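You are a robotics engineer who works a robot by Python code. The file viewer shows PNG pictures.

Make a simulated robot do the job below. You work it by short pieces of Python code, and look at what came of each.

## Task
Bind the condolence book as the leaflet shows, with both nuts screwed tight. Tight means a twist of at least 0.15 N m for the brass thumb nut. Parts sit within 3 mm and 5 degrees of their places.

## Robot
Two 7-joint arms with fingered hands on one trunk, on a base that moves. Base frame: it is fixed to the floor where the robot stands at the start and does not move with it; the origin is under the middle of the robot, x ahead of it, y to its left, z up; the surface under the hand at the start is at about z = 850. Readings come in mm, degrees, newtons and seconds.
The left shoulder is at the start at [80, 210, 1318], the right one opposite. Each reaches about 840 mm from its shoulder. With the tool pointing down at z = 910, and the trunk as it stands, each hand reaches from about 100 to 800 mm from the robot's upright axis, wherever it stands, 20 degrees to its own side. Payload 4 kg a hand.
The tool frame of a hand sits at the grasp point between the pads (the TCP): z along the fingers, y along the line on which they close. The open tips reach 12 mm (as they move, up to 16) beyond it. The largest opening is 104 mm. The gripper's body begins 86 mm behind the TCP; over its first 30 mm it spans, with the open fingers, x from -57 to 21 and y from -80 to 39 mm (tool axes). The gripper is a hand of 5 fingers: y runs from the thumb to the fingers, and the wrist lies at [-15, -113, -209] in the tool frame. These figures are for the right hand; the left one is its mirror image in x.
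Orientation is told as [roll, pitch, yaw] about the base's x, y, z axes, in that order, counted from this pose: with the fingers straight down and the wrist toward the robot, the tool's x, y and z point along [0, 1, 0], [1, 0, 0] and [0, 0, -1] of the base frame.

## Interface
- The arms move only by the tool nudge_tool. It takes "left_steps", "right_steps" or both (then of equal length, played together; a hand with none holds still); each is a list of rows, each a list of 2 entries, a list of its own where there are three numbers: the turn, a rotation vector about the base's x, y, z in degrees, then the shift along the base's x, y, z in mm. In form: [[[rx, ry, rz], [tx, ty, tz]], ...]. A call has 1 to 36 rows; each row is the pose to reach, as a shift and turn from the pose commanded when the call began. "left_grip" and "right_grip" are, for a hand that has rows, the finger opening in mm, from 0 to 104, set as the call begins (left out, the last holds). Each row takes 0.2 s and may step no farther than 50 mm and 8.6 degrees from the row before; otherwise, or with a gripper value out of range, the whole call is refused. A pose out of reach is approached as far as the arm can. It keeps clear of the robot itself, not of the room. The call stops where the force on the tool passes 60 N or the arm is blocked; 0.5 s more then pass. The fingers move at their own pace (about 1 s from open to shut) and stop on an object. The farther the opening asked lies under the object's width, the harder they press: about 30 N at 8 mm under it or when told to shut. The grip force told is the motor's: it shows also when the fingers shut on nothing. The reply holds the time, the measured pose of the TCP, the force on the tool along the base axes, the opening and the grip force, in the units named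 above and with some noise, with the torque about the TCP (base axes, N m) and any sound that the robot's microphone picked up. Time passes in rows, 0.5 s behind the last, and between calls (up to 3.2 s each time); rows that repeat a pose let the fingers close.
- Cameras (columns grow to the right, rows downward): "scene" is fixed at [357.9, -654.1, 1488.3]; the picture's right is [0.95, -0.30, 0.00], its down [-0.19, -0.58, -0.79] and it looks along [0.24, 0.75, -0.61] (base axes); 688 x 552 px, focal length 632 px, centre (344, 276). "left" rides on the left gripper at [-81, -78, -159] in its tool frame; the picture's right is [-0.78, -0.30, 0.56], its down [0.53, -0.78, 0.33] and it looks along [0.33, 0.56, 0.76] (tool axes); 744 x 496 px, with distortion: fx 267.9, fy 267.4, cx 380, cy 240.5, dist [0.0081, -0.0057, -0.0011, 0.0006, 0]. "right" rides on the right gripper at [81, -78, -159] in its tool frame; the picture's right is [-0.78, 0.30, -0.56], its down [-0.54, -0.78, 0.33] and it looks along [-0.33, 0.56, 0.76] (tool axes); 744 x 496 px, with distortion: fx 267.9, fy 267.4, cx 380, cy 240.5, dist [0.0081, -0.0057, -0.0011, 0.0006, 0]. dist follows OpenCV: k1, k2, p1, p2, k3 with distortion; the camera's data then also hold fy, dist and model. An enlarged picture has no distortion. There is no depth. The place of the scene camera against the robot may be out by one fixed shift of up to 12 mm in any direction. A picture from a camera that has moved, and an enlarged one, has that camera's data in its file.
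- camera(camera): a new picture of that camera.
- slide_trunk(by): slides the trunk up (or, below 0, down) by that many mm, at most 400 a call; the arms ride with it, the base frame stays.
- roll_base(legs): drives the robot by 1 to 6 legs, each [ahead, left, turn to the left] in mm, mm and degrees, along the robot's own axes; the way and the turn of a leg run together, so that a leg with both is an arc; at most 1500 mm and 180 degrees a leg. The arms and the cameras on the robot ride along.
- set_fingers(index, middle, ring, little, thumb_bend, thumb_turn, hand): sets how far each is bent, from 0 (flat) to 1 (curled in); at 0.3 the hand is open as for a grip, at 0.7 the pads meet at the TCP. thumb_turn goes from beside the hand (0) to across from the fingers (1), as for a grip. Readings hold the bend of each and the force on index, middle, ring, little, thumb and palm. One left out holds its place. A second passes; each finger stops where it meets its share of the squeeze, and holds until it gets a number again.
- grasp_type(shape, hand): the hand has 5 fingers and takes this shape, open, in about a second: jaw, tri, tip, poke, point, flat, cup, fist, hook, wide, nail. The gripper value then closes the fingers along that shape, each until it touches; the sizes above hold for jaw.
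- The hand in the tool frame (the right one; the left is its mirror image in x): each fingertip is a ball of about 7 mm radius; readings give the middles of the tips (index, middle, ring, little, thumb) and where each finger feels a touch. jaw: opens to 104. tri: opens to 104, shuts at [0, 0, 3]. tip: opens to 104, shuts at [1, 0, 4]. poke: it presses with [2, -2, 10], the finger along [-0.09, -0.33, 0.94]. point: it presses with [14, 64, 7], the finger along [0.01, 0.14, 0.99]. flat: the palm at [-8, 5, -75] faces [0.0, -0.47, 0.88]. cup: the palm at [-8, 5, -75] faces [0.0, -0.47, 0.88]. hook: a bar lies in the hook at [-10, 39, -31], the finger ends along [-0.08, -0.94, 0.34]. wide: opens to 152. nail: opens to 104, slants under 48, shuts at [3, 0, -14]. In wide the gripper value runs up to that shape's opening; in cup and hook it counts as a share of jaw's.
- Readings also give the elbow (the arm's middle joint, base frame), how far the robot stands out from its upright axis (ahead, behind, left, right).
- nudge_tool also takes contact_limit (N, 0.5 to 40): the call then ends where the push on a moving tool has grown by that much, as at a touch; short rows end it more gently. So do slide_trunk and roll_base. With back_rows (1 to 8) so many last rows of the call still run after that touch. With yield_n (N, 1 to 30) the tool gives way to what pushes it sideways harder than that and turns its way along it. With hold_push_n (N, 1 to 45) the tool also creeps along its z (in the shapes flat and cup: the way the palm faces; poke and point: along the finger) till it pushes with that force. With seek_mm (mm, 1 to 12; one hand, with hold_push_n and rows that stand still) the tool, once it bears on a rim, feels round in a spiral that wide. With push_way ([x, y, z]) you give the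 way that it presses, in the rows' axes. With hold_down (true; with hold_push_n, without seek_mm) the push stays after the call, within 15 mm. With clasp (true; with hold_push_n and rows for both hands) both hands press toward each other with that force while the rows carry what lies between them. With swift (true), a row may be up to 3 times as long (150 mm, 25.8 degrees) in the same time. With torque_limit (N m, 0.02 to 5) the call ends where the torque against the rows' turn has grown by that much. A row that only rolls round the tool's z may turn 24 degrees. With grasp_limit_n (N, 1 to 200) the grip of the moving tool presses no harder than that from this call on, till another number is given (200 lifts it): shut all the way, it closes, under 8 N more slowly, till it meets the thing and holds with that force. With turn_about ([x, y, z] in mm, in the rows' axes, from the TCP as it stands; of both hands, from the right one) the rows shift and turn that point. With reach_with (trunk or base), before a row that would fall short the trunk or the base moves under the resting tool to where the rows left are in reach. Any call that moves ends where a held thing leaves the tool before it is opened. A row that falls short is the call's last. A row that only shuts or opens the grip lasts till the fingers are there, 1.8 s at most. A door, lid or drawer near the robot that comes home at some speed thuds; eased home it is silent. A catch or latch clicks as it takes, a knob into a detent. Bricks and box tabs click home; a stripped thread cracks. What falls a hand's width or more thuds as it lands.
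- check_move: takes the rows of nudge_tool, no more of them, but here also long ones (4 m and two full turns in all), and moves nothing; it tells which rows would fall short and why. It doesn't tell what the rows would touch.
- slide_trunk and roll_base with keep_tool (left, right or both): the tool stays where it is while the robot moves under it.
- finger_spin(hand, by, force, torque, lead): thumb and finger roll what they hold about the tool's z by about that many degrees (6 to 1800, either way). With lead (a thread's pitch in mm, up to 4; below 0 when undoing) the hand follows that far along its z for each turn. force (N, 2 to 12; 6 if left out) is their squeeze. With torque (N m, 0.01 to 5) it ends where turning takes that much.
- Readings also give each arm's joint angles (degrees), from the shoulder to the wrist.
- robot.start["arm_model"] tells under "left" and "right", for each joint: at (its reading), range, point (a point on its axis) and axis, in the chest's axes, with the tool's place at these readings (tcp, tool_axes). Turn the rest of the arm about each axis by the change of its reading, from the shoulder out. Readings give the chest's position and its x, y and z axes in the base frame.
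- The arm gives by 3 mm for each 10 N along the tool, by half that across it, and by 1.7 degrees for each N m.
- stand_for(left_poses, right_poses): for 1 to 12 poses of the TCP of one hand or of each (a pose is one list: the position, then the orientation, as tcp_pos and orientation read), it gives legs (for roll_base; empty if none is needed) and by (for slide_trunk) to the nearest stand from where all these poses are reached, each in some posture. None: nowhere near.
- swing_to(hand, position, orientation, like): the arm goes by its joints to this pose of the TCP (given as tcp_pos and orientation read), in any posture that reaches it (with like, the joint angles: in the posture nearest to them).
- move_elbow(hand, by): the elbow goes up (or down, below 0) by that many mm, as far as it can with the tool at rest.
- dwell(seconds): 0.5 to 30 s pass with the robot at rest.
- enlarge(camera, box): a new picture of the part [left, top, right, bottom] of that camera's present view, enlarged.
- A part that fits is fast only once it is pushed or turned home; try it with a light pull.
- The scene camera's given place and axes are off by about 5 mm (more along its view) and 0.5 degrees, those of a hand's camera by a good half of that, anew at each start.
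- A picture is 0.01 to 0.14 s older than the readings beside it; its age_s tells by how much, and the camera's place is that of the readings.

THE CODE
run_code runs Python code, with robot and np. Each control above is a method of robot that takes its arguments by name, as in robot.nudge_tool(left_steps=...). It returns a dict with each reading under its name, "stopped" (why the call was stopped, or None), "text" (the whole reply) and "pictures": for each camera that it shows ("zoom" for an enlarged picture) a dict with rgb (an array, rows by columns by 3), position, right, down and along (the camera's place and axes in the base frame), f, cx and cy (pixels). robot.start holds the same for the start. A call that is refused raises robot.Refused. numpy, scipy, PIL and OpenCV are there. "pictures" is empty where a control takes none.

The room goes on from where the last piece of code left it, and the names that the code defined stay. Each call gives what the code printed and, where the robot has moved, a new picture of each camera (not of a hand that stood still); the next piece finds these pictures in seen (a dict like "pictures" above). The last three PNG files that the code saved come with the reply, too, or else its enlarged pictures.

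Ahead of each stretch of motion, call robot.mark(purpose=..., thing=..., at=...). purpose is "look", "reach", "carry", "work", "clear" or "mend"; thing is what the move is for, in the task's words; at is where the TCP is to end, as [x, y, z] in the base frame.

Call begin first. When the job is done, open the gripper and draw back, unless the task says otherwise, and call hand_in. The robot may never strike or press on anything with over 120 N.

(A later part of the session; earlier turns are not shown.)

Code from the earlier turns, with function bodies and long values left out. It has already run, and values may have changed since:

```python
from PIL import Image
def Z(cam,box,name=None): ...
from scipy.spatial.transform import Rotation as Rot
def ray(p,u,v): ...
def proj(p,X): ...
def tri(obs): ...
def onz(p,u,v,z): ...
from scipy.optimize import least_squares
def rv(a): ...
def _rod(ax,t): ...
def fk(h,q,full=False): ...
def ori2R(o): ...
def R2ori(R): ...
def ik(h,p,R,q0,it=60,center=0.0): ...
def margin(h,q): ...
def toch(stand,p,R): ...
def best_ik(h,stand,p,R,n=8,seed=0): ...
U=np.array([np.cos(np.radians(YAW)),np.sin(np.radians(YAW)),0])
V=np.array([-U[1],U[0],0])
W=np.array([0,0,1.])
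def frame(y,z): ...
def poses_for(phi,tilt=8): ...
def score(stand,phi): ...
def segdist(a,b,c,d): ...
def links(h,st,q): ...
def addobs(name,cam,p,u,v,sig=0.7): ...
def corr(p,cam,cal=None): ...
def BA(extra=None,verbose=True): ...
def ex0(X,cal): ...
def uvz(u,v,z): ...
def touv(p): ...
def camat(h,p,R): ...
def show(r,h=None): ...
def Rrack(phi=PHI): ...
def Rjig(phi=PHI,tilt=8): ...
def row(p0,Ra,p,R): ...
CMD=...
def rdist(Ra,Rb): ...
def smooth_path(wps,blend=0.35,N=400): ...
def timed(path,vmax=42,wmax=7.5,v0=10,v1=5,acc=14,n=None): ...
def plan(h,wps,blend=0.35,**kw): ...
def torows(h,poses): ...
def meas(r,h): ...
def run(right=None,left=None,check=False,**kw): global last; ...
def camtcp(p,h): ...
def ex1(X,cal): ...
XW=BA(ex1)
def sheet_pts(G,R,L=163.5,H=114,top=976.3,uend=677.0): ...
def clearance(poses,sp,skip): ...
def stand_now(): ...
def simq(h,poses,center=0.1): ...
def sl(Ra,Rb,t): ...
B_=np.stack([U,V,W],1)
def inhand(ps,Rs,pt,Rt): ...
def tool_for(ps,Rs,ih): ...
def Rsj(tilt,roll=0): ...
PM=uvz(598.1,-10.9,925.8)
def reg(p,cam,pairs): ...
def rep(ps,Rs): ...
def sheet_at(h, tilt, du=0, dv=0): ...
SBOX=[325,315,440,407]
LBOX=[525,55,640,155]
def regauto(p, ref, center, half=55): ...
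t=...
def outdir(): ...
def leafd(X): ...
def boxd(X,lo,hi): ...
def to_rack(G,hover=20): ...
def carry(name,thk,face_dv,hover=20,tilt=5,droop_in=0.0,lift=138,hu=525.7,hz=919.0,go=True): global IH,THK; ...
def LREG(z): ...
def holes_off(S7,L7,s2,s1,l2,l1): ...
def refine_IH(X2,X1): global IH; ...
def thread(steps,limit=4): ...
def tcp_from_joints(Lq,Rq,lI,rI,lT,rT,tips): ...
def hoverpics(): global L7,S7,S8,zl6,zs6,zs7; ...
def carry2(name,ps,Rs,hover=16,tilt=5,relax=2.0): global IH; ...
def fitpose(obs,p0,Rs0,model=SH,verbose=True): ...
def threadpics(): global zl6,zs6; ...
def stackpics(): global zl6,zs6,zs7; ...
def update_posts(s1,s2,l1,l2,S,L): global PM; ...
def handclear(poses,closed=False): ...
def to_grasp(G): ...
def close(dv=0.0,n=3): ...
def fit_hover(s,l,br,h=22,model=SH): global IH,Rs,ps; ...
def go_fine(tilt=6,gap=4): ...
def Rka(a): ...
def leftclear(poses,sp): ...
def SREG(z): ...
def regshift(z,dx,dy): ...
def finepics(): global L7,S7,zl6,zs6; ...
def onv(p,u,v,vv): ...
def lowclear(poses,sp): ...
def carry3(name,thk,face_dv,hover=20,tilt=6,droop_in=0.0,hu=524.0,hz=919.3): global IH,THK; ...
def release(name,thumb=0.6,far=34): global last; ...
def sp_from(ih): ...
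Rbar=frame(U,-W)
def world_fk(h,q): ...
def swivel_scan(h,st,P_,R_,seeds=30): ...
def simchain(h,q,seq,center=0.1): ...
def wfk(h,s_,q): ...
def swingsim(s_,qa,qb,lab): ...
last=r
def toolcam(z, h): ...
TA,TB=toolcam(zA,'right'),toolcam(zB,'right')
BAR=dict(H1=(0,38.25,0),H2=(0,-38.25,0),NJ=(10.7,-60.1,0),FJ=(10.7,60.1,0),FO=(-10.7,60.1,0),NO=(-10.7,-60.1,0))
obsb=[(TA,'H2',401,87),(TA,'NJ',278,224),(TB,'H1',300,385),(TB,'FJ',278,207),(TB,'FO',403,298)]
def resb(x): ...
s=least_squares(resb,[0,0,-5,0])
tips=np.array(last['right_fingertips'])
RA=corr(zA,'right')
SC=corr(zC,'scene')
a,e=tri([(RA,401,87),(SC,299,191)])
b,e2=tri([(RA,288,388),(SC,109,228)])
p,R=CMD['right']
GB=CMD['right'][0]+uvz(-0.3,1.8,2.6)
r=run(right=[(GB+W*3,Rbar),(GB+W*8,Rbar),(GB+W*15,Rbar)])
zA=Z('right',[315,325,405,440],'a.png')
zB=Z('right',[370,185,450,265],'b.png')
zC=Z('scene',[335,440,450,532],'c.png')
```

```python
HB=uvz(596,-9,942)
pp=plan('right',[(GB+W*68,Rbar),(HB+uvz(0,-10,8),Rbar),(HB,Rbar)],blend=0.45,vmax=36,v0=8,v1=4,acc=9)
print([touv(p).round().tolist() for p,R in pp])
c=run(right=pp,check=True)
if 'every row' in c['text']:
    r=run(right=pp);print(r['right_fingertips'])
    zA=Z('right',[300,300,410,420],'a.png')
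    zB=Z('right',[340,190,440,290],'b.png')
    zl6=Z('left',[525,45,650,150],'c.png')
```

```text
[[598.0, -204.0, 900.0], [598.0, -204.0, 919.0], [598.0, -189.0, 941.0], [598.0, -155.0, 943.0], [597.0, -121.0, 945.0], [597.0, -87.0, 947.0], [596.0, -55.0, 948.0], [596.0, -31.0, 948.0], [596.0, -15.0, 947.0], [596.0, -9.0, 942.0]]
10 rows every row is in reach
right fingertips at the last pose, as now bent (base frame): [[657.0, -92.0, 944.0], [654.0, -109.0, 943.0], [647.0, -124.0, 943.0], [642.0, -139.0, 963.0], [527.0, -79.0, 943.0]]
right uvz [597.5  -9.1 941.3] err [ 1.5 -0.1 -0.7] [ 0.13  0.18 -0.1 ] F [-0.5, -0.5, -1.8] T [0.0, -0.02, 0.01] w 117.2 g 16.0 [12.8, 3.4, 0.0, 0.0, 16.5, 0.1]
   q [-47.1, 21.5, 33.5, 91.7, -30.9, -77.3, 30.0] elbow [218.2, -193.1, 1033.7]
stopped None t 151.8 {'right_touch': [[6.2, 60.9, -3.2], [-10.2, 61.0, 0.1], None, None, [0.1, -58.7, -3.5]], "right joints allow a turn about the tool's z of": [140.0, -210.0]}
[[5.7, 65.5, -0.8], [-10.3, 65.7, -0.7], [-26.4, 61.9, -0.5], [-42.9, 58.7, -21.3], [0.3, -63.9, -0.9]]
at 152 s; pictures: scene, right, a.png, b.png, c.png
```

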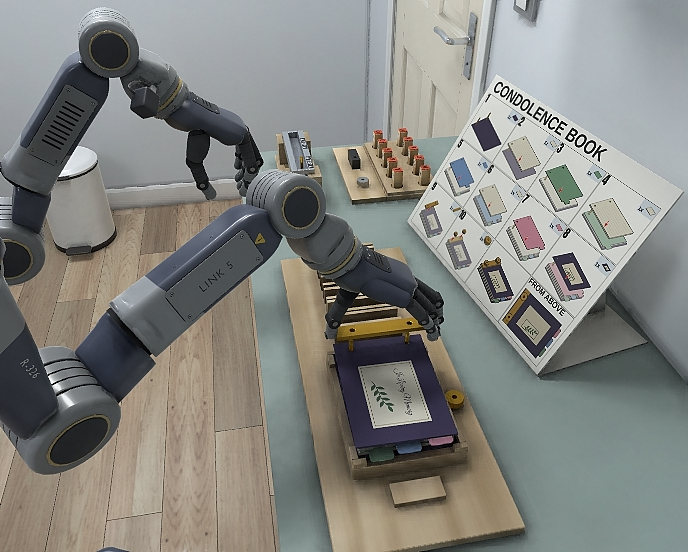

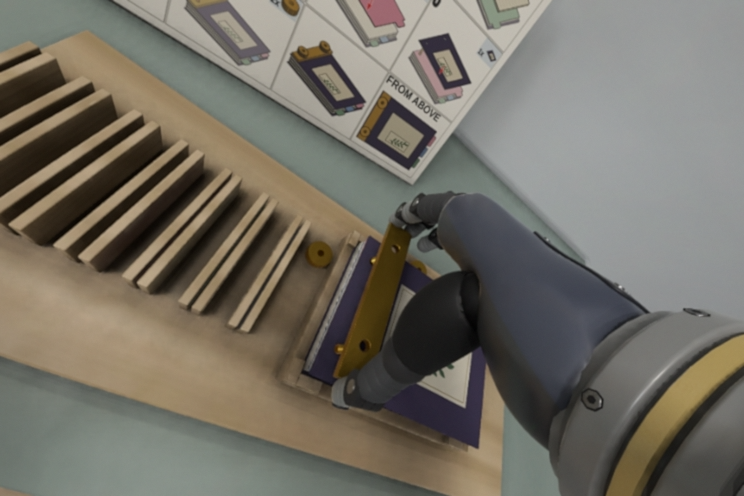

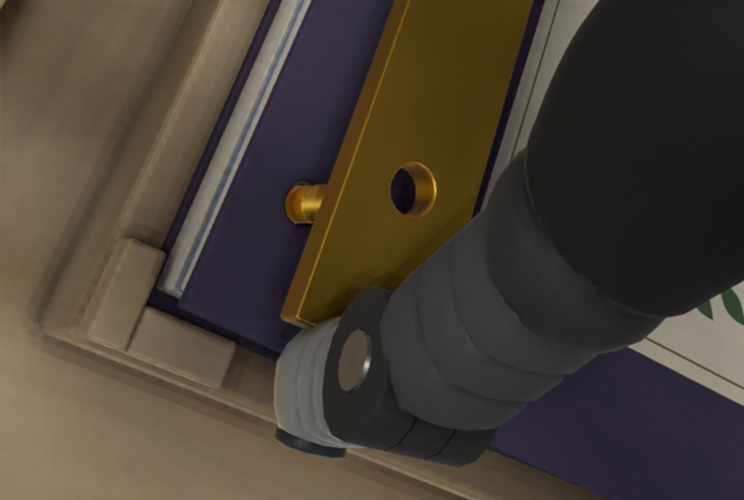

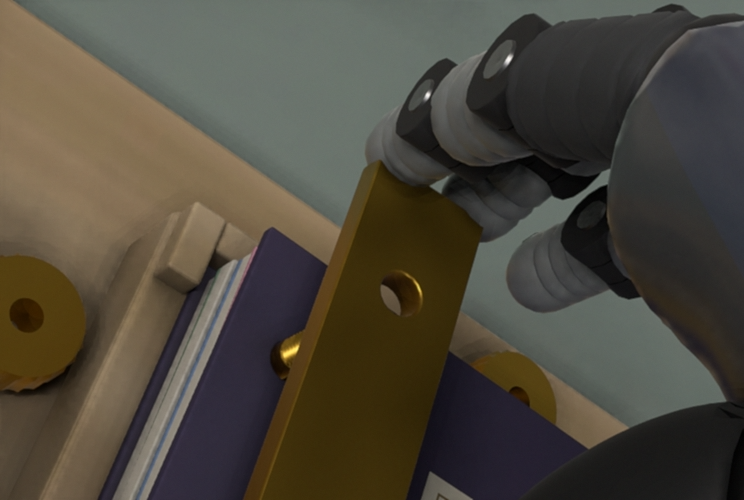

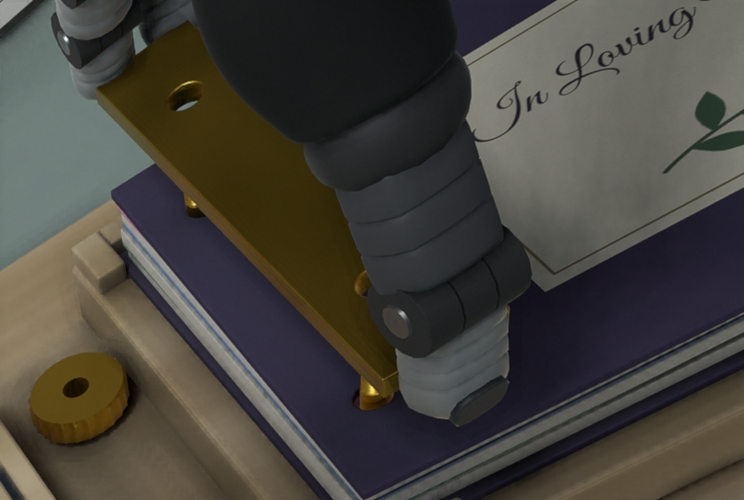

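```python
zs6=Z('scene',[322,300,437,392],'a.png')
S7=SREG(zs6)
def LREG2(z):
    q=LREG(z);s=z['f']/1385.;q['cx']+=0.5*s;q['cy']-=2.2*s;return q
L7=LREG2(zl6)
print(proj(S7,[XW['p1top'],XW['p2top']]),proj(L7,[XW['p1top'],XW['p2top']]))
```

```text
autoreg -4.4 0.2 ncc 0.184
autoreg 0.0 -5.8 ncc 0.994
[[173.53 241.02]
 [511.61 198.06]] [[378.75 344.21]
 [196.35 154.62]]
at 152 s; pictures: a.png
```

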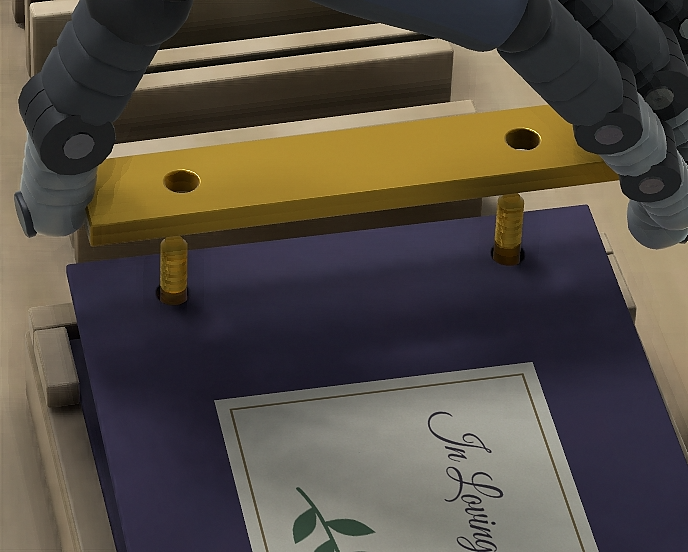

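```python
S7=regshift(zs6,-4.7,1.0)
BAR.update(NOb=(-10.7,-60.1,5),NJb=(10.7,-60.1,5),FJb=(10.7,60.1,5))
obs=[(None,S7,'H2',182,181),(None,S7,'H1',523,139),(None,S7,'NO',89,226),(None,S7,'NOb',90,246),(None,L7,'H1',186,95),(None,L7,'FJ',97,89),(None,L7,'NJ',386,378)]
pb,Rb_=fitpose(obs,uvz(597,-11,947),Rbar,model=BAR)
print('bar top rel posts',touv(pb-PM),'rot',np.degrees(Rot.from_matrix(Rb_@Rbar.T).as_rotvec())@B_)
print(touv(tri([(S7,523,139),(L7,186,95)])[0]-XW['p2top']))
TA,TB=toolcam(zA,'right'),toolcam(zB,'right')
pbt,Rbt=fitpose([(None,TA,'H2',414,188),(None,TA,'NJ',299,322),(None,TB,'H1',402,293),(None,TB,'FJ',380,160),(None,TB,'FO',483,230)],np.array([-2,1,-5.]),np.eye(3),model=BAR)
print('in tool',pbt,np.degrees(Rot.from_matrix(Rbt).as_rotvec()))
# posts' feet (cover holes) in the tool frame, on the cover plane
zc=pbt[2]+(pb[2]-909.3)
for T_,uv in ((TA,(304,203)),(TB,(291,358))): print('cover hole in tool',onz(T_,*uv,zc))
```

```text
resid ['-H2[-1.2, 1.7]', '-H1[-1.9, 1.2]', '-NO[2.0, -0.5]', '-NOb[1.2, -2.1]', '-H1[0.2, 1.8]', '-FJ[-1.1, -2.7]', '-NJ[0.7, 0.7]']
bar top rel posts [ 1.28 -0.09 17.39] rot [-4.41  0.57  1.09]
[ 1.53  0.35 17.23]
resid ['-H2[2.8, 1.4]', '-NJ[-1.8, -1.3]', '-H1[-0.9, 1.6]', '-FJ[0.8, -0.7]', '-FO[-0.8, -1.0]']
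in tool [ 1.16 -1.9  -9.42] [ 4.41 -3.77  1.08]
cover hole in tool [  1.41 -40.9   24.71]
cover hole in tool [ 0.02 34.79 24.71]
at 152 s; pictures: none, as the robot has not moved
```

```python
p,R=CMD['right']
def barpose(top_rel,k=1.0):
    Rc=rv(U*np.radians(2.5*k))@rv(W*np.radians(-0.3*k))
    tgt=PM+W*top_rel+V*0.1
    return tgt+Rc@(p-pb),Rc@R
pp=[barpose(h) for h in (14,10,7,4,1,-1.5,-3)]
print([touv(a).round(1).tolist() for a,b in pp])
r=run(right=pp,contact_limit=3)
if r['stopped']:
    import re
    k=int(re.search(r'row (\d+)',r['stopped']).group(1));CMD['right']=pp[max(0,k-2)]
print(r['right_fingertips'])
zs6=Z('scene',[322,300,437,392],'a.png');zl6=Z('left',[525,45,650,150],'c.png');zA=Z('right',[300,190,450,420],'b.png')
```

```text
[[594.7, -8.7, 938.7], [594.7, -8.7, 934.7], [594.7, -8.7, 931.7], [594.7, -8.7, 928.7], [594.7, -8.7, 925.7], [594.7, -8.7, 923.2], [594.7, -8.7, 921.7]]
right uvz [595.5  -8.8 921.2] err [ 0.8 -0.  -0.5] [-0.24 -0.28  0.1 ] F [2.8, -0.9, -2.2] T [0.0, -0.01, 0.01] w 117.1 g 15.4 [13.2, 3.4, 0.0, 0.0, 14.8, 0.0]
   q [-47.6, 18.2, 34.1, 91.0, -28.3, -73.0, 32.9] elbow [211.5, -209.0, 1030.1]
stopped None t 154.3 {'right_touch': [[5.3, 60.7, -2.0], [-10.0, 60.7, -1.1], None, None, [-0.4, -59.1, -3.0]], "right joints allow a turn about the tool's z of": [140.0, -200.0]}
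[[5.7, 65.5, -0.8], [-10.3, 65.7, -0.7], [-26.4, 61.9, -0.5], [-42.9, 58.7, -21.3], [0.3, -63.9, -0.9]]
at 154 s; pictures: scene, right, a.png, c.png, b.png
```

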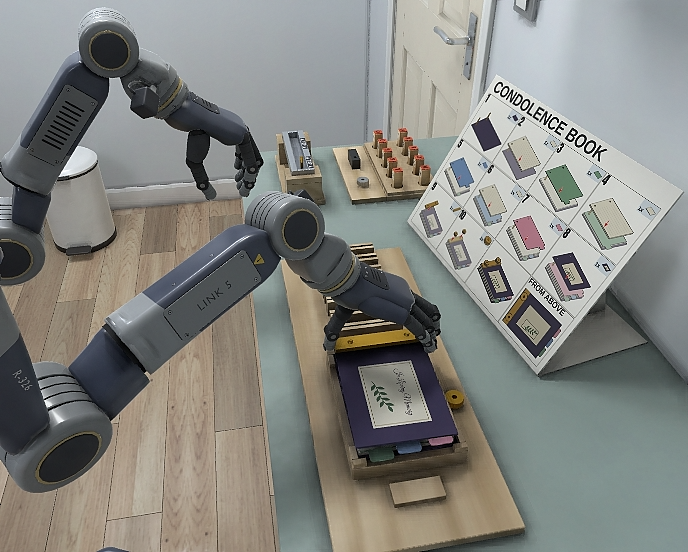

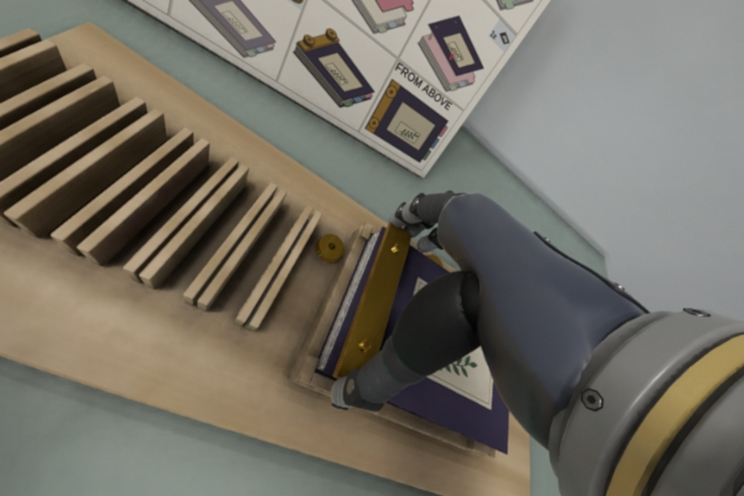

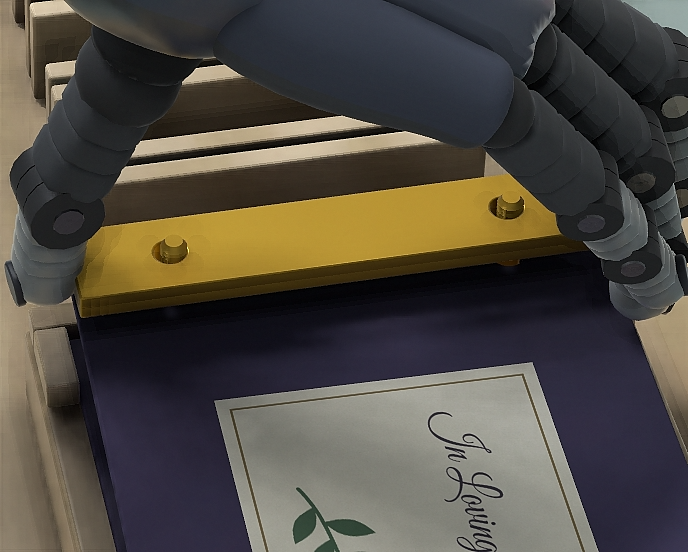

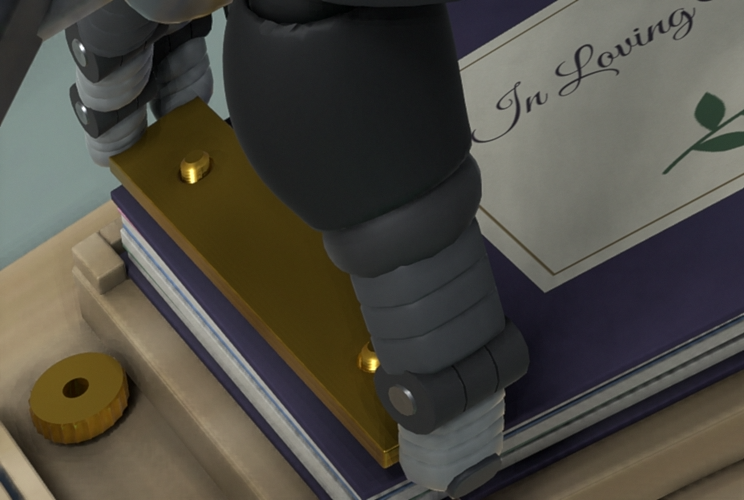

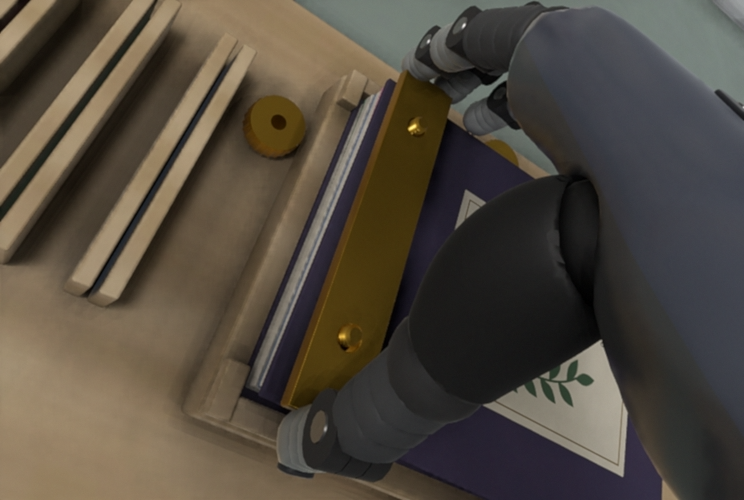

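```python
zs=Z('scene',SBOX,'s0'); zl=Z('left',LBOX,'l0')
print(CMD['right'][0], touv(CMD['right'][0]), R2ori(CMD['right'][1]))
import inspect
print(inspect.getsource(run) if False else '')
r=robot.camera(camera='right')
from PIL import Image
Image.fromarray(r['pictures']['right']['rgb']).save('r0.png')
print(r['text'])
```

```text
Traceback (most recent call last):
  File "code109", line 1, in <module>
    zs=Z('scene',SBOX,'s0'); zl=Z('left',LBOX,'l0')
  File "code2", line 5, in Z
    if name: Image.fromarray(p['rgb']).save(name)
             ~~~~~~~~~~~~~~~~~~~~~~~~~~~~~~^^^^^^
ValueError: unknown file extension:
at 154 s; pictures: 341_zoom.png
```

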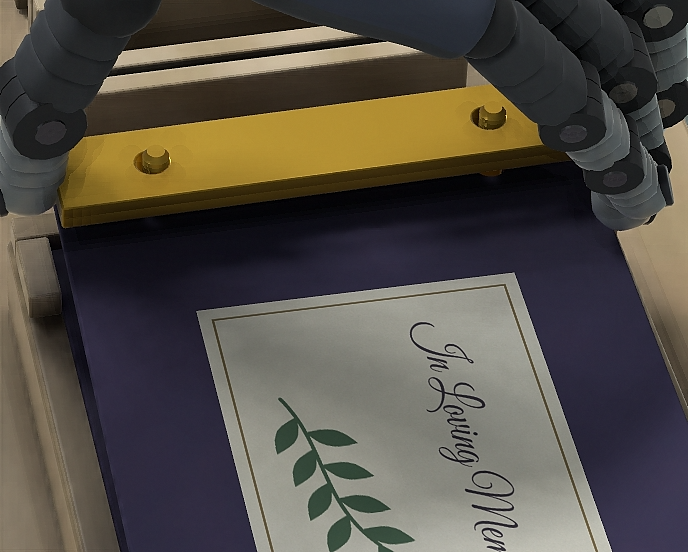

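```python
p,R=CMD['right']
robot.mark(purpose='clear',thing='brass bar',at=list(map(float,p+np.array([0,0,60]))))
r=robot.nudge_tool(right_steps=[[[0,0,0],[0,0,0]]]*3,right_grip=134)
show(r,'right')
zs=Z('scene',SBOX,'s0.png'); zl=Z('left',LBOX,'l0.png')
```

```text
stopped : None
time : 155.8
right_tcp_pos : [587.7, -87.7, 920.8]
right_orientation : [2.3, -0.3, -7.9]
right_contact_force : [-0.4, -0.1, -0.3]
right_torque : [0.0, 0.0, 0.01]
right_width : 132.4
right_grip_force : 0.1
right_finger forces : [0.0, 0.0, 0.0, 0.0, 0.1, 0.0]
right_fingertips : [[5.9, 73.5, -6.0], [-10.9, 74.1, -5.1], [-28.2, 74.5, -9.0], [-44.2, 70.8, -29.8], [-0.2, -74.2, -6.9]]
right_joint angles : [-47.6, 18.2, 34.0, 91.0, -28.3, -73.0, 32.8]
right_elbow : [211.5, -209.0, 1030.1]
robot x, y, heading : [56.5, -94.0, 12.2]
chest position : [60.7, -91.7, 1318.8]
left_mean force : [0.08, 0.35, 0.13]
right_mean force : [0.54, -0.35, -0.26]
right joints allow a turn about the tool's z of : [140.0, -200.0]
at 156 s; pictures: scene, right, s0.png, l0.png
```

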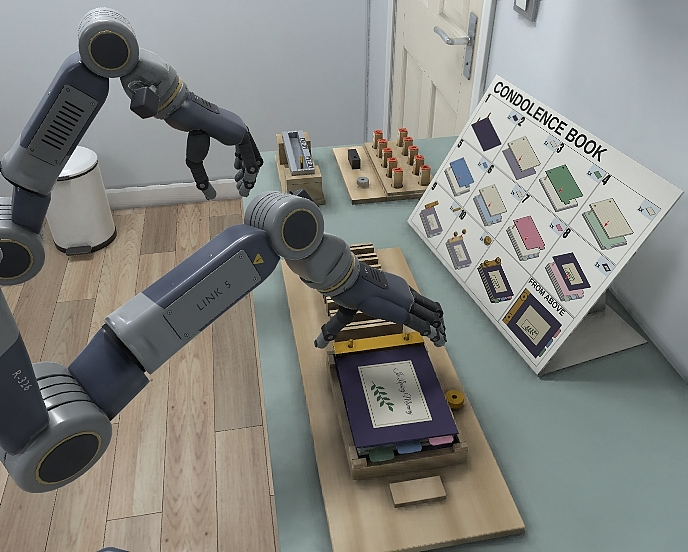

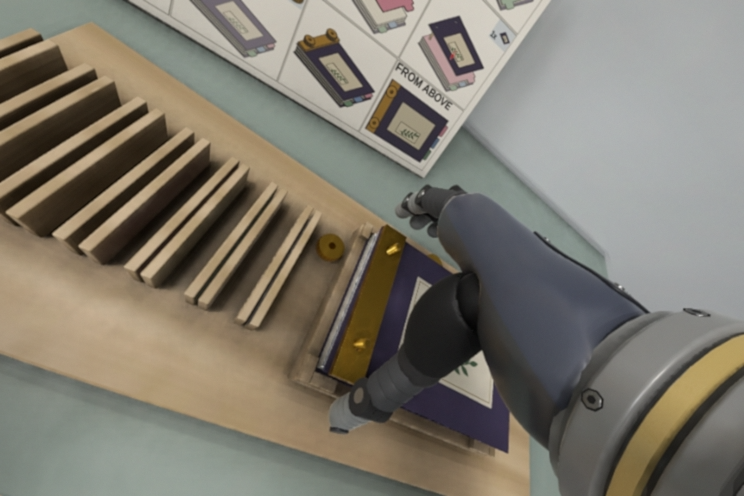

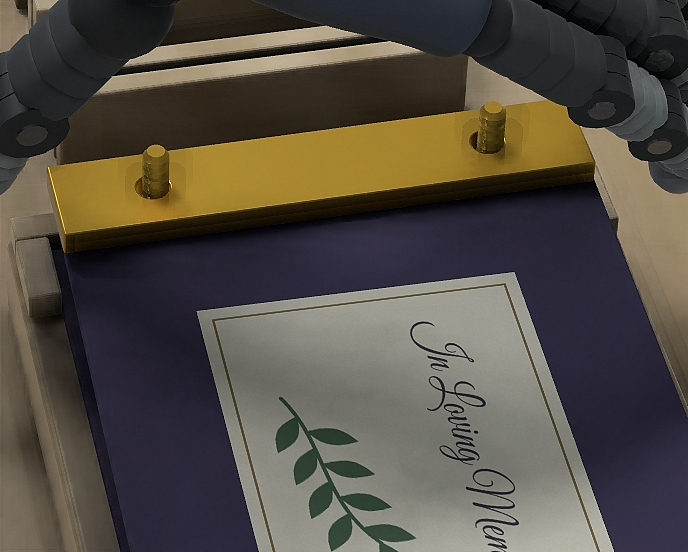

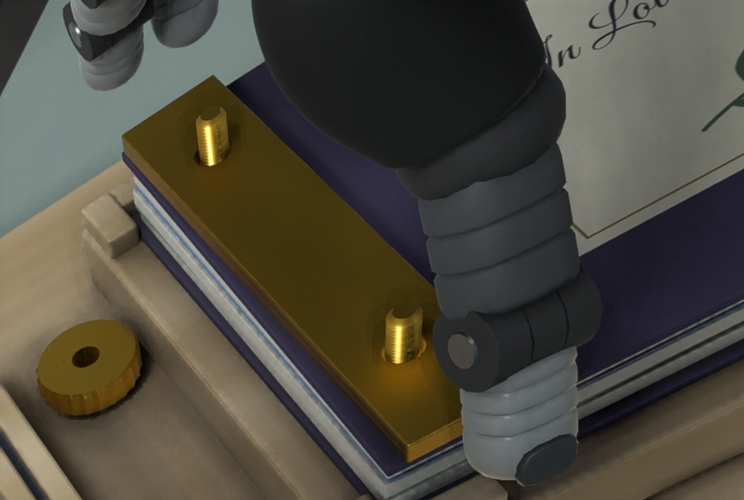

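```python
z1=Z('scene',[410,190,570,350],'a.png'); z2=Z('scene',[425,370,485,420],'b.png'); z3=Z('right',[290,200,414,283],'c.png')
```

```text
at 156 s; pictures: a.png, b.png, c.png
```

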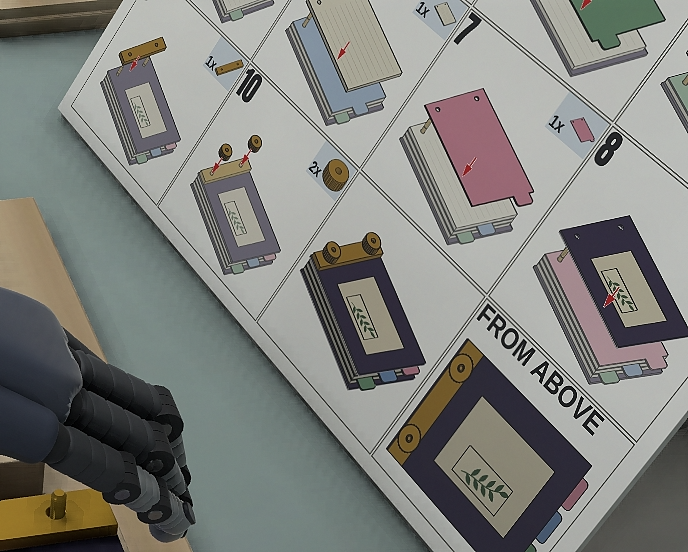

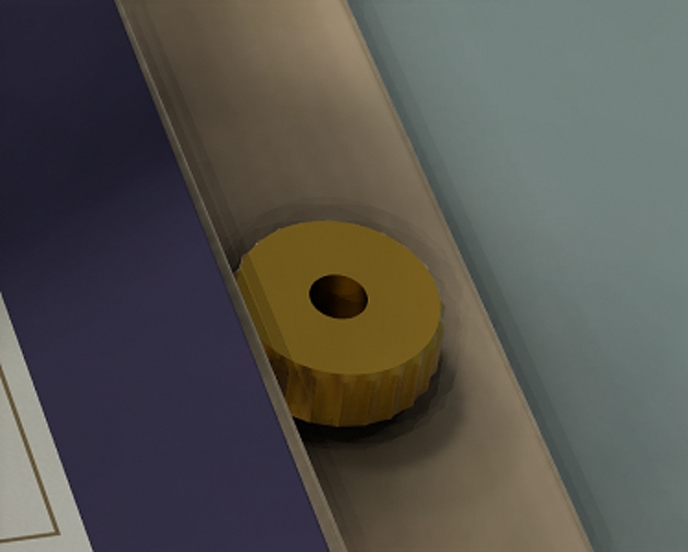

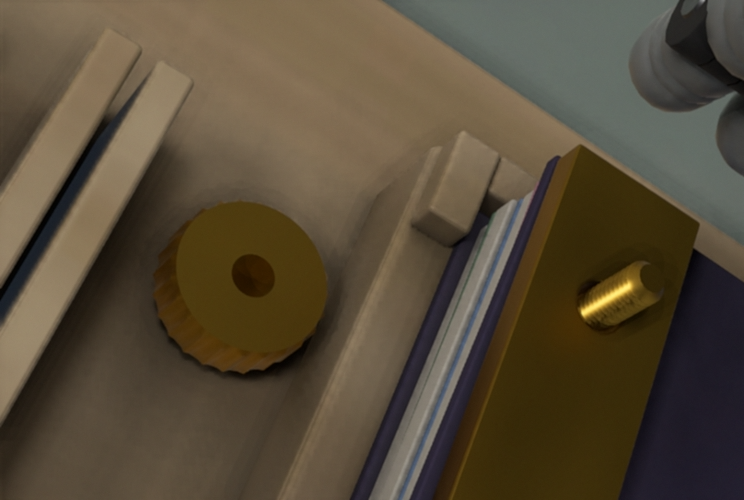

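```python
p,R=CMD['right']
RnB=frame(V,-W)
print(R2ori(RnB))
posesB=[(p+np.array([0,0,38]),sl(R,RnB,0.04)),(uvz(640,-48,968),sl(R,RnB,0.5)),(uvz(682,-87,955),RnB),(uvz(682,-87,925),RnB)]
res=run(right=posesB,check=True)
print(res if not isinstance(res,dict) else res.get('text'))
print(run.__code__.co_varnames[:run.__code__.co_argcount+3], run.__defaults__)
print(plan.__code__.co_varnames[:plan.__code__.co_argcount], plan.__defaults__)
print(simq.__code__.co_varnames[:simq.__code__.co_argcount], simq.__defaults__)
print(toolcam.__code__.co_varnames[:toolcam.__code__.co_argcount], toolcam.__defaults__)
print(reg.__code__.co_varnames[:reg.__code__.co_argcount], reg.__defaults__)
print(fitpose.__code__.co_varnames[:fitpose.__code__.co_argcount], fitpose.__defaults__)
print(XW.keys())
```

```text
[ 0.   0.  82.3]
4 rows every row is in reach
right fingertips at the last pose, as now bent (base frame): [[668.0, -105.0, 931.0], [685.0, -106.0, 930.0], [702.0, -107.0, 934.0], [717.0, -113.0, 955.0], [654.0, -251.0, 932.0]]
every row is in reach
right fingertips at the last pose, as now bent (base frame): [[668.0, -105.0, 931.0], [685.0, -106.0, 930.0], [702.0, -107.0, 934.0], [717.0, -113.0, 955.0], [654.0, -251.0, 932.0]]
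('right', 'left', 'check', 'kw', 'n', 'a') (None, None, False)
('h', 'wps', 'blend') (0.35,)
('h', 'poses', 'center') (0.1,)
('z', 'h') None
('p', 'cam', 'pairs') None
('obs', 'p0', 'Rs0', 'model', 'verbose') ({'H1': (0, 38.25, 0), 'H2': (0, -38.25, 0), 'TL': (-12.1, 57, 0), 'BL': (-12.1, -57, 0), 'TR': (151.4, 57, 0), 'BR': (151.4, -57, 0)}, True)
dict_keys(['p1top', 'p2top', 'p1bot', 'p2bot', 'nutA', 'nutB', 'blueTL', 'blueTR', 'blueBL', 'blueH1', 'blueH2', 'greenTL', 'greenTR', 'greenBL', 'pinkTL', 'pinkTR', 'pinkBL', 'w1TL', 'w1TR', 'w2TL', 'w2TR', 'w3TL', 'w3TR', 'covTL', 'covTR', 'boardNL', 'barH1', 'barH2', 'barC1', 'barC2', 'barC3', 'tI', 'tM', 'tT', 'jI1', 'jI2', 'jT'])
at 156 s; pictures: scene
```

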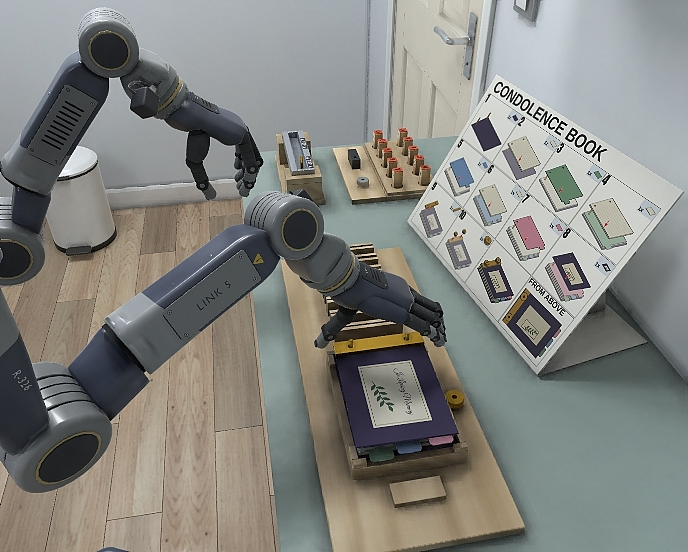

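```python
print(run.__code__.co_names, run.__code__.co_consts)
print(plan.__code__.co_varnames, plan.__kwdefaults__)
import dis
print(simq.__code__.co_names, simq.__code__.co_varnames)
for k in ['p1top','p2top','p1bot','p2bot','nutA','nutB']: print(k,touv(XW[k]))
rowsB=plan('right',posesB)
print(len(rowsB)); print(rowsB[:2])
```

```text
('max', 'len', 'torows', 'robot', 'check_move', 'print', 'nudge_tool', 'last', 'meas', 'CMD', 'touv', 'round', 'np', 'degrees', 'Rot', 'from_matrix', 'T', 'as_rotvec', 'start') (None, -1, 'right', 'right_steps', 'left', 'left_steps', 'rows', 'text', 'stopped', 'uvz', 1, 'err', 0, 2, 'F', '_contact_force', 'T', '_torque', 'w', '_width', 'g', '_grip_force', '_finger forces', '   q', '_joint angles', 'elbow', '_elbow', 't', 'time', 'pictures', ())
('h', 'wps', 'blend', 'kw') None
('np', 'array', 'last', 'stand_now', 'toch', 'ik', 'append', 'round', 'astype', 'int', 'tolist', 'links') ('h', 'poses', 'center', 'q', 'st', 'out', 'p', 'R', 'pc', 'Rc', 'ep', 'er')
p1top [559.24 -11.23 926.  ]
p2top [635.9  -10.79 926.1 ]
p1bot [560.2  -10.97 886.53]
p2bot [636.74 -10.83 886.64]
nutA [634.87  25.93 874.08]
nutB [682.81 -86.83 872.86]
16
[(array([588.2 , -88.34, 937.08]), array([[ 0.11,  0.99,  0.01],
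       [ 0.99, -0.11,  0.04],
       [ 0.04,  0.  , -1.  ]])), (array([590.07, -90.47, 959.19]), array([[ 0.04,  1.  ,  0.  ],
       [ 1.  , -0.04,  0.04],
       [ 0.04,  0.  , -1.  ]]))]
at 156 s; pictures: none, as the robot has not moved
```

```python
res=run(right=rowsB,check=True)
o=simq('right',rowsB)
for x in o: print(x)
for p_,R_ in rowsB: print(touv(p_).round(0), R2ori(R_).round(0))
```

```text
16 rows every row is in reach
right fingertips at the last pose, as now bent (base frame): [[668.0, -105.0, 931.0], [685.0, -106.0, 930.0], [702.0, -107.0, 934.0], [717.0, -113.0, 955.0], [654.0, -251.0, 932.0]]
([-47, 19, 34, 93, -27, -75, 30], 0, [215.0, -203.0, 1031.0])
([-45, 21, 34, 96, -25, -78, 22], 0, [221.0, -198.0, 1033.0])
([-42, 21, 35, 96, -19, -76, 12], 0, [226.0, -200.0, 1033.0])
([-39, 21, 36, 96, -12, -76, 2], 0, [232.0, -200.0, 1034.0])
([-35, 23, 36, 95, -6, -77, -9], 0, [241.0, -200.0, 1036.0])
([-31, 24, 36, 94, -1, -78, -20], 0, [252.0, -199.0, 1039.0])
([-27, 26, 36, 91, 4, -81, -30], 0, [266.0, -198.0, 1043.0])
([-22, 28, 36, 88, 8, -83, -39], 0, [281.0, -198.0, 1048.0])
([-18, 31, 35, 85, 11, -86, -48], 0, [295.0, -201.0, 1053.0])
([-14, 33, 33, 81, 14, -89, -56], 0, [311.0, -205.0, 1059.0])
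([-10, 36, 32, 76, 16, -92, -64], 0, [327.0, -210.0, 1066.0])
([-6, 38, 29, 71, 18, -94, -71], 0, [342.0, -217.0, 1074.0])
([-2, 41, 27, 65, 19, -97, -78], 0, [358.0, -226.0, 1082.0])
([1, 44, 24, 59, 21, -98, -83], 0, [371.0, -235.0, 1091.0])
([3, 44, 22, 55, 22, -96, -87], 0, [372.0, -242.0, 1091.0])
([3, 43, 21, 54, 23, -94, -87], 0, [370.0, -245.0, 1089.0])
[595.  -9. 937.] [ 2. -0. -7.]
[597. -11. 959.] [ 2. -0. -3.]
[604. -17. 961.] [ 2. -0.  4.]
[612. -23. 963.] [ 2. -0. 11.]
[619. -30. 964.] [ 2. -0. 18.]
[627. -37. 966.] [ 2. -0. 25.]
[635. -43. 967.] [ 1. -1. 32.]
[642. -50. 967.] [ 1. -1. 39.]
[648. -56. 965.] [ 1. -0. 46.]
[655. -62. 963.] [ 1. -0. 53.]
[661. -68. 961.] [ 1. -0. 60.]
[668. -74. 959.] [ 0. -0. 67.]
[674. -80. 957.] [ 0. -0. 74.]
[680. -85. 955.] [ 0. -0. 80.]
[682. -87. 936.] [ 0.  0. 82.]
[682. -87. 925.] [ 0.  0. 82.]
at 156 s; pictures: scene
```

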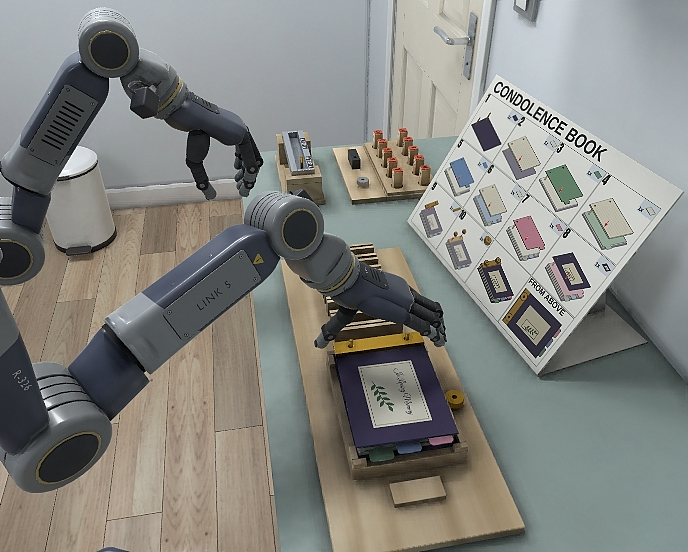

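```python
robot.mark(purpose='reach',thing='brass thumb nut',at=list(map(float,uvz(682,-87,874))))
r=run(right=rowsB)
r=robot.grasp_type(shape='tip',hand='right'); last.update(r) if isinstance(last,dict) else None
show(r,'right')
zs=Z('scene',[410,340,510,420],'s0.png'); zl=Z('left',LBOX,'l0.png')
```

```text
right uvz [682.3 -88.6 924.8] err [ 0.3 -1.6 -0.2] [ 0.09 -0.11  0.2 ] F [-0.4, -0.1, -0.1] T [0.02, -0.01, -0.01] w 132.4 g 0.0 [0.0, 0.0, 0.1, 0.1, 0.0, 0.1]
   q [-0.4, 44.2, 29.2, 54.6, 17.4, -95.6, -90.2] elbow [368.7, -228.7, 1091.8]
stopped None t 159.6 {"right joints allow a turn about the tool's z of": [200.0, -50.0]}
stopped : None
time : 160.5
right_tcp_pos : [664.4, -179.2, 925.1]
right_orientation : [-0.2, -0.2, 82.4]
right_contact_force : [0.0, 0.0, -0.1]
right_torque : [0.01, 0.0, 0.02]
right_width : 95.4
right_grip_force : 0.1
right_finger forces : [0.0, 0.0, 0.0, 0.2, 0.0, 0.1]
right_fingertips : [[-0.8, 58.8, 1.7], [-9.0, -3.1, -44.5], [-25.0, -7.0, -52.1], [-36.8, -9.2, -56.1], [1.3, -59.8, 0.9]]
right_joint angles : [-0.4, 44.2, 29.2, 54.7, 17.4, -95.6, -90.1]
right_elbow : [368.7, -228.7, 1091.8]
robot x, y, heading : [56.5, -94.0, 12.2]
chest position : [61.6, -92.2, 1318.6]
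at 161 s; pictures: scene, right, s0.png, l0.png
```

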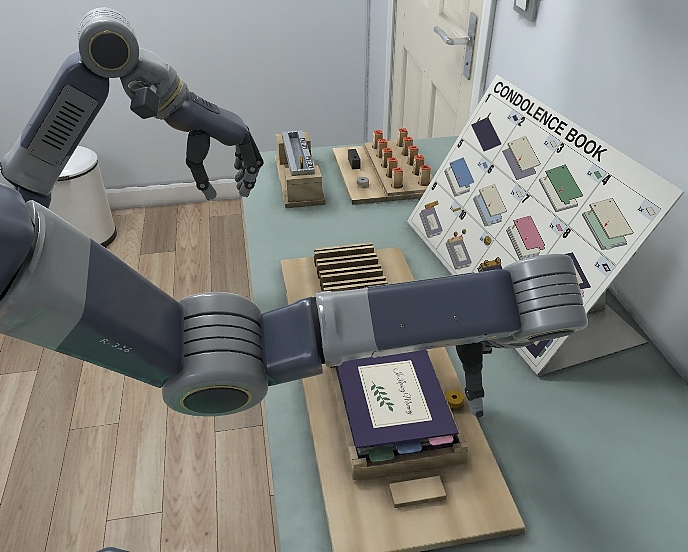

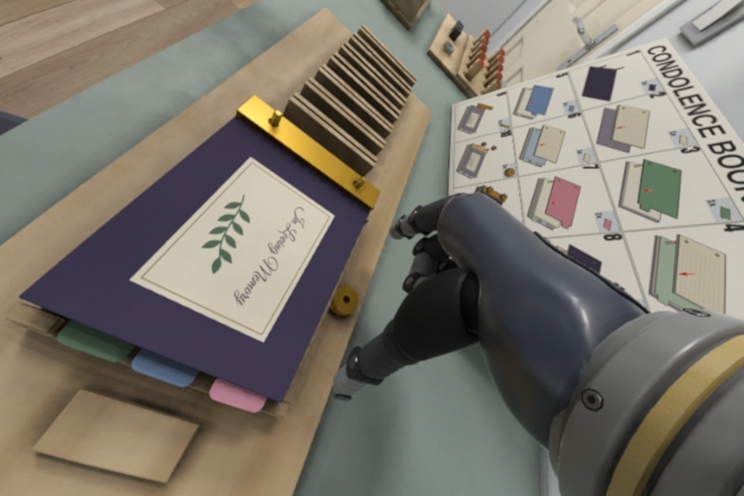

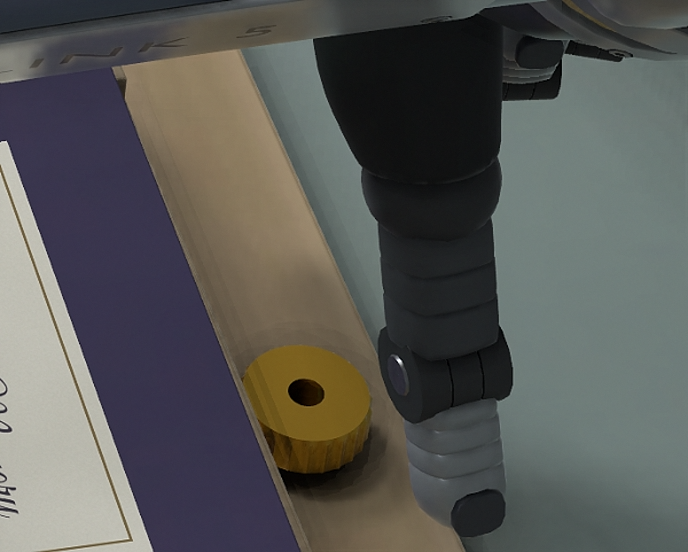

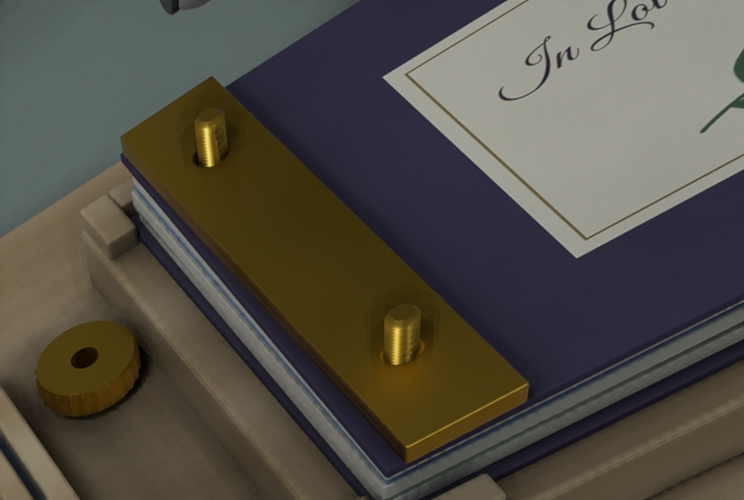

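```python
zr=Z('right',[300,262,424,345],'a.png'); zp=Z('right',[250,95,400,195],'b.png'); zs2=Z('scene',[425,370,485,420],'c.png')
for k in ['nutB']:
    print(proj(corr(zr,'right'),XW[k]), proj(corr(zs2,'scene'),XW[k]))
for k in ['p1top','p2top']: print(proj(corr(zp,'right'),XW[k]))
```

```text
[[270.79 253.45]] [[350.79 310.7 ]]
[[137.76 115.94]]
[[560.33 438.44]]
at 164 s; pictures: a.png, b.png, c.png
```

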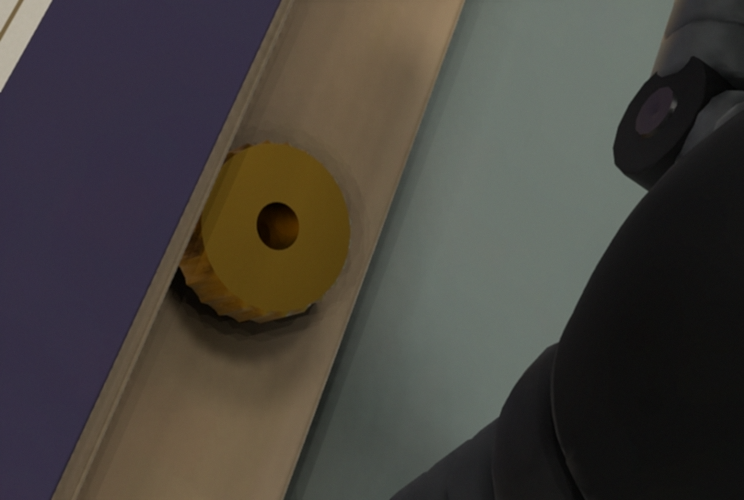

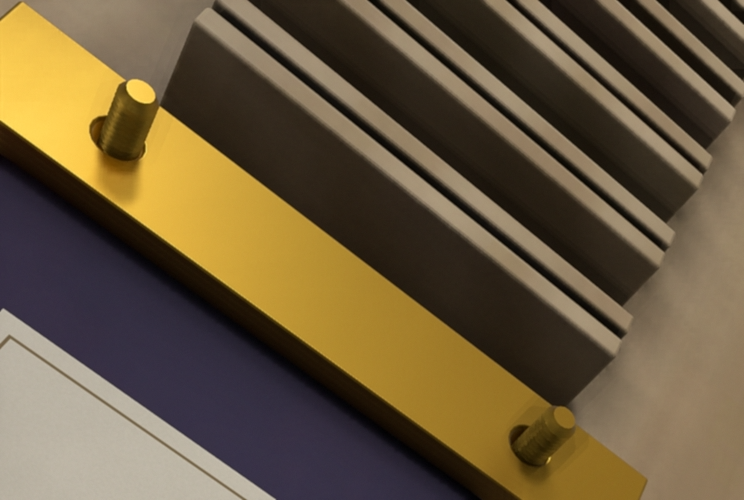

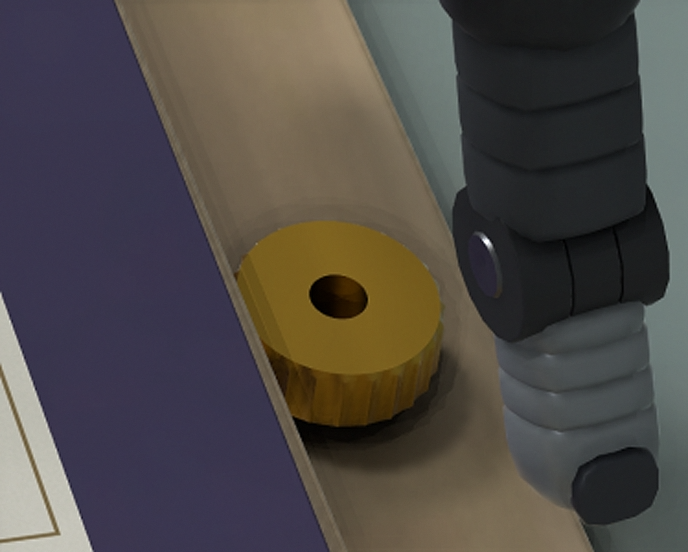

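```python
from scipy.optimize import least_squares
cr=corr(zr,'right'); cp=corr(zp,'right'); cs=corr(zs2,'scene')
csr=regshift(zs2,-4.7,1.0) if False else None
print('scene only @873.3', touv(onz(cs,338.5,296.5,873.3)))
try:
    c2=SREG(zs2); print('SREG',touv(onz(c2,338.5,296.5,873.3)))
except Exception as e: print(e)
print('right only @873.3', touv(onz(cr,278,226,873.3)))
print('p1',touv(onz(cp,141,91,926)),'p2',touv(onz(cp,562,418,926)))
print('tri',[touv(x) if np.ndim(x)==1 and len(x)==3 else x for x in [tri([(cr,278,226),(cs,338.5,296.5)])]] )
def res(d):
    o=[]
    for c,X,uv in [(cr,XW['nutB'],(278,226)),(cp,XW['p1top'],(141,91)),(cp,XW['p2top'],(562,418))]:
        o+=list(proj(c,X+d)[0]-np.array(uv))
    return o
s=least_squares(res,np.zeros(3)); print(s.x, s.x@U, s.x@V, np.round(s.fun,1))
print(zr['position'],cr['position'],zp['position'])
t=toolcam(zr,'right'); print(t['position'])
```

```text
scene only @873.3 [681.93 -84.78 873.3 ]
autoreg -22 -22 ncc 0.0
SREG [684.65 -91.61 873.3 ]
right only @873.3 [682.06 -82.91 873.3 ]
p1 [557.27  -6.81 926.  ] p2 [634.61  -6.73 926.  ]
Traceback (most recent call last):
  File "code117", line 10, in <module>
    print('tri',[touv(x) if np.ndim(x)==1 and len(x)==3 else x for x in [tri([(cr,278,226),(cs,338.5,296.5)])]] )
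                            ~~~~~~~^^^
ValueError: setting an array element with a sequence. The requested array has an inhomogeneous shape after 1 dimensions. The detected shape was (2,) + inhomogeneous part.
at 164 s; pictures: none, as the robot has not moved
```

```python
x,e=tri([(cr,278,226),(cs,338.5,296.5)]); print(touv(x),e)
def res(d):
    o=[]
    for c,X,uv in [(cr,XW['nutB'],(278,226)),(cp,XW['p1top'],(141,91)),(cp,XW['p2top'],(562,418))]:
        o+=list(proj(c,X+d)[0]-np.array(uv))
    return o
s=least_squares(res,np.zeros(3)); print(s.x, s.x@U, s.x@V, np.round(s.fun,1))
print(zr['position'],cr['position'],zp['position'])
t=toolcam(zr,'right'); print(t['position'])
# thumb tip in the scene picture vs. reading
pm,Rm=meas(r,'right'); tips=np.array(r['right_fingertips'])
th=pm+Rm@tips[4]; ix=pm+Rm@tips[0]
print('thumb',touv(th),proj(cs,th),'index',touv(ix))
zt=Z('right',[315,335,405,410],'a.png'); zi=Z('right',[375,190,465,265],'b.png')
print(proj(toolcam(zt,'right'),tips[4]),proj(toolcam(zi,'right'),tips[0]))
```

```text
[683.6  -81.32 869.2 ] [0.08, 0.08]
[-1.    3.45  1.21] -1.4518770009560038 3.2807234475280844 [-3.1  0.9  1.6  0.5  1.8 -1.7]
[ 573.  -245.  1082.4] [ 570.82 -243.5  1083.5 ] [ 573.  -245.  1082.4]
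[  82.66  -77.8  -159.8 ]
thumb [ 681.23 -148.36  923.99] [[572.   421.82]] index [683.12 -29.76 923.61]
[[267.31 297.39]] [[225.96 276.71]]
at 167 s; pictures: a.png, b.png
```

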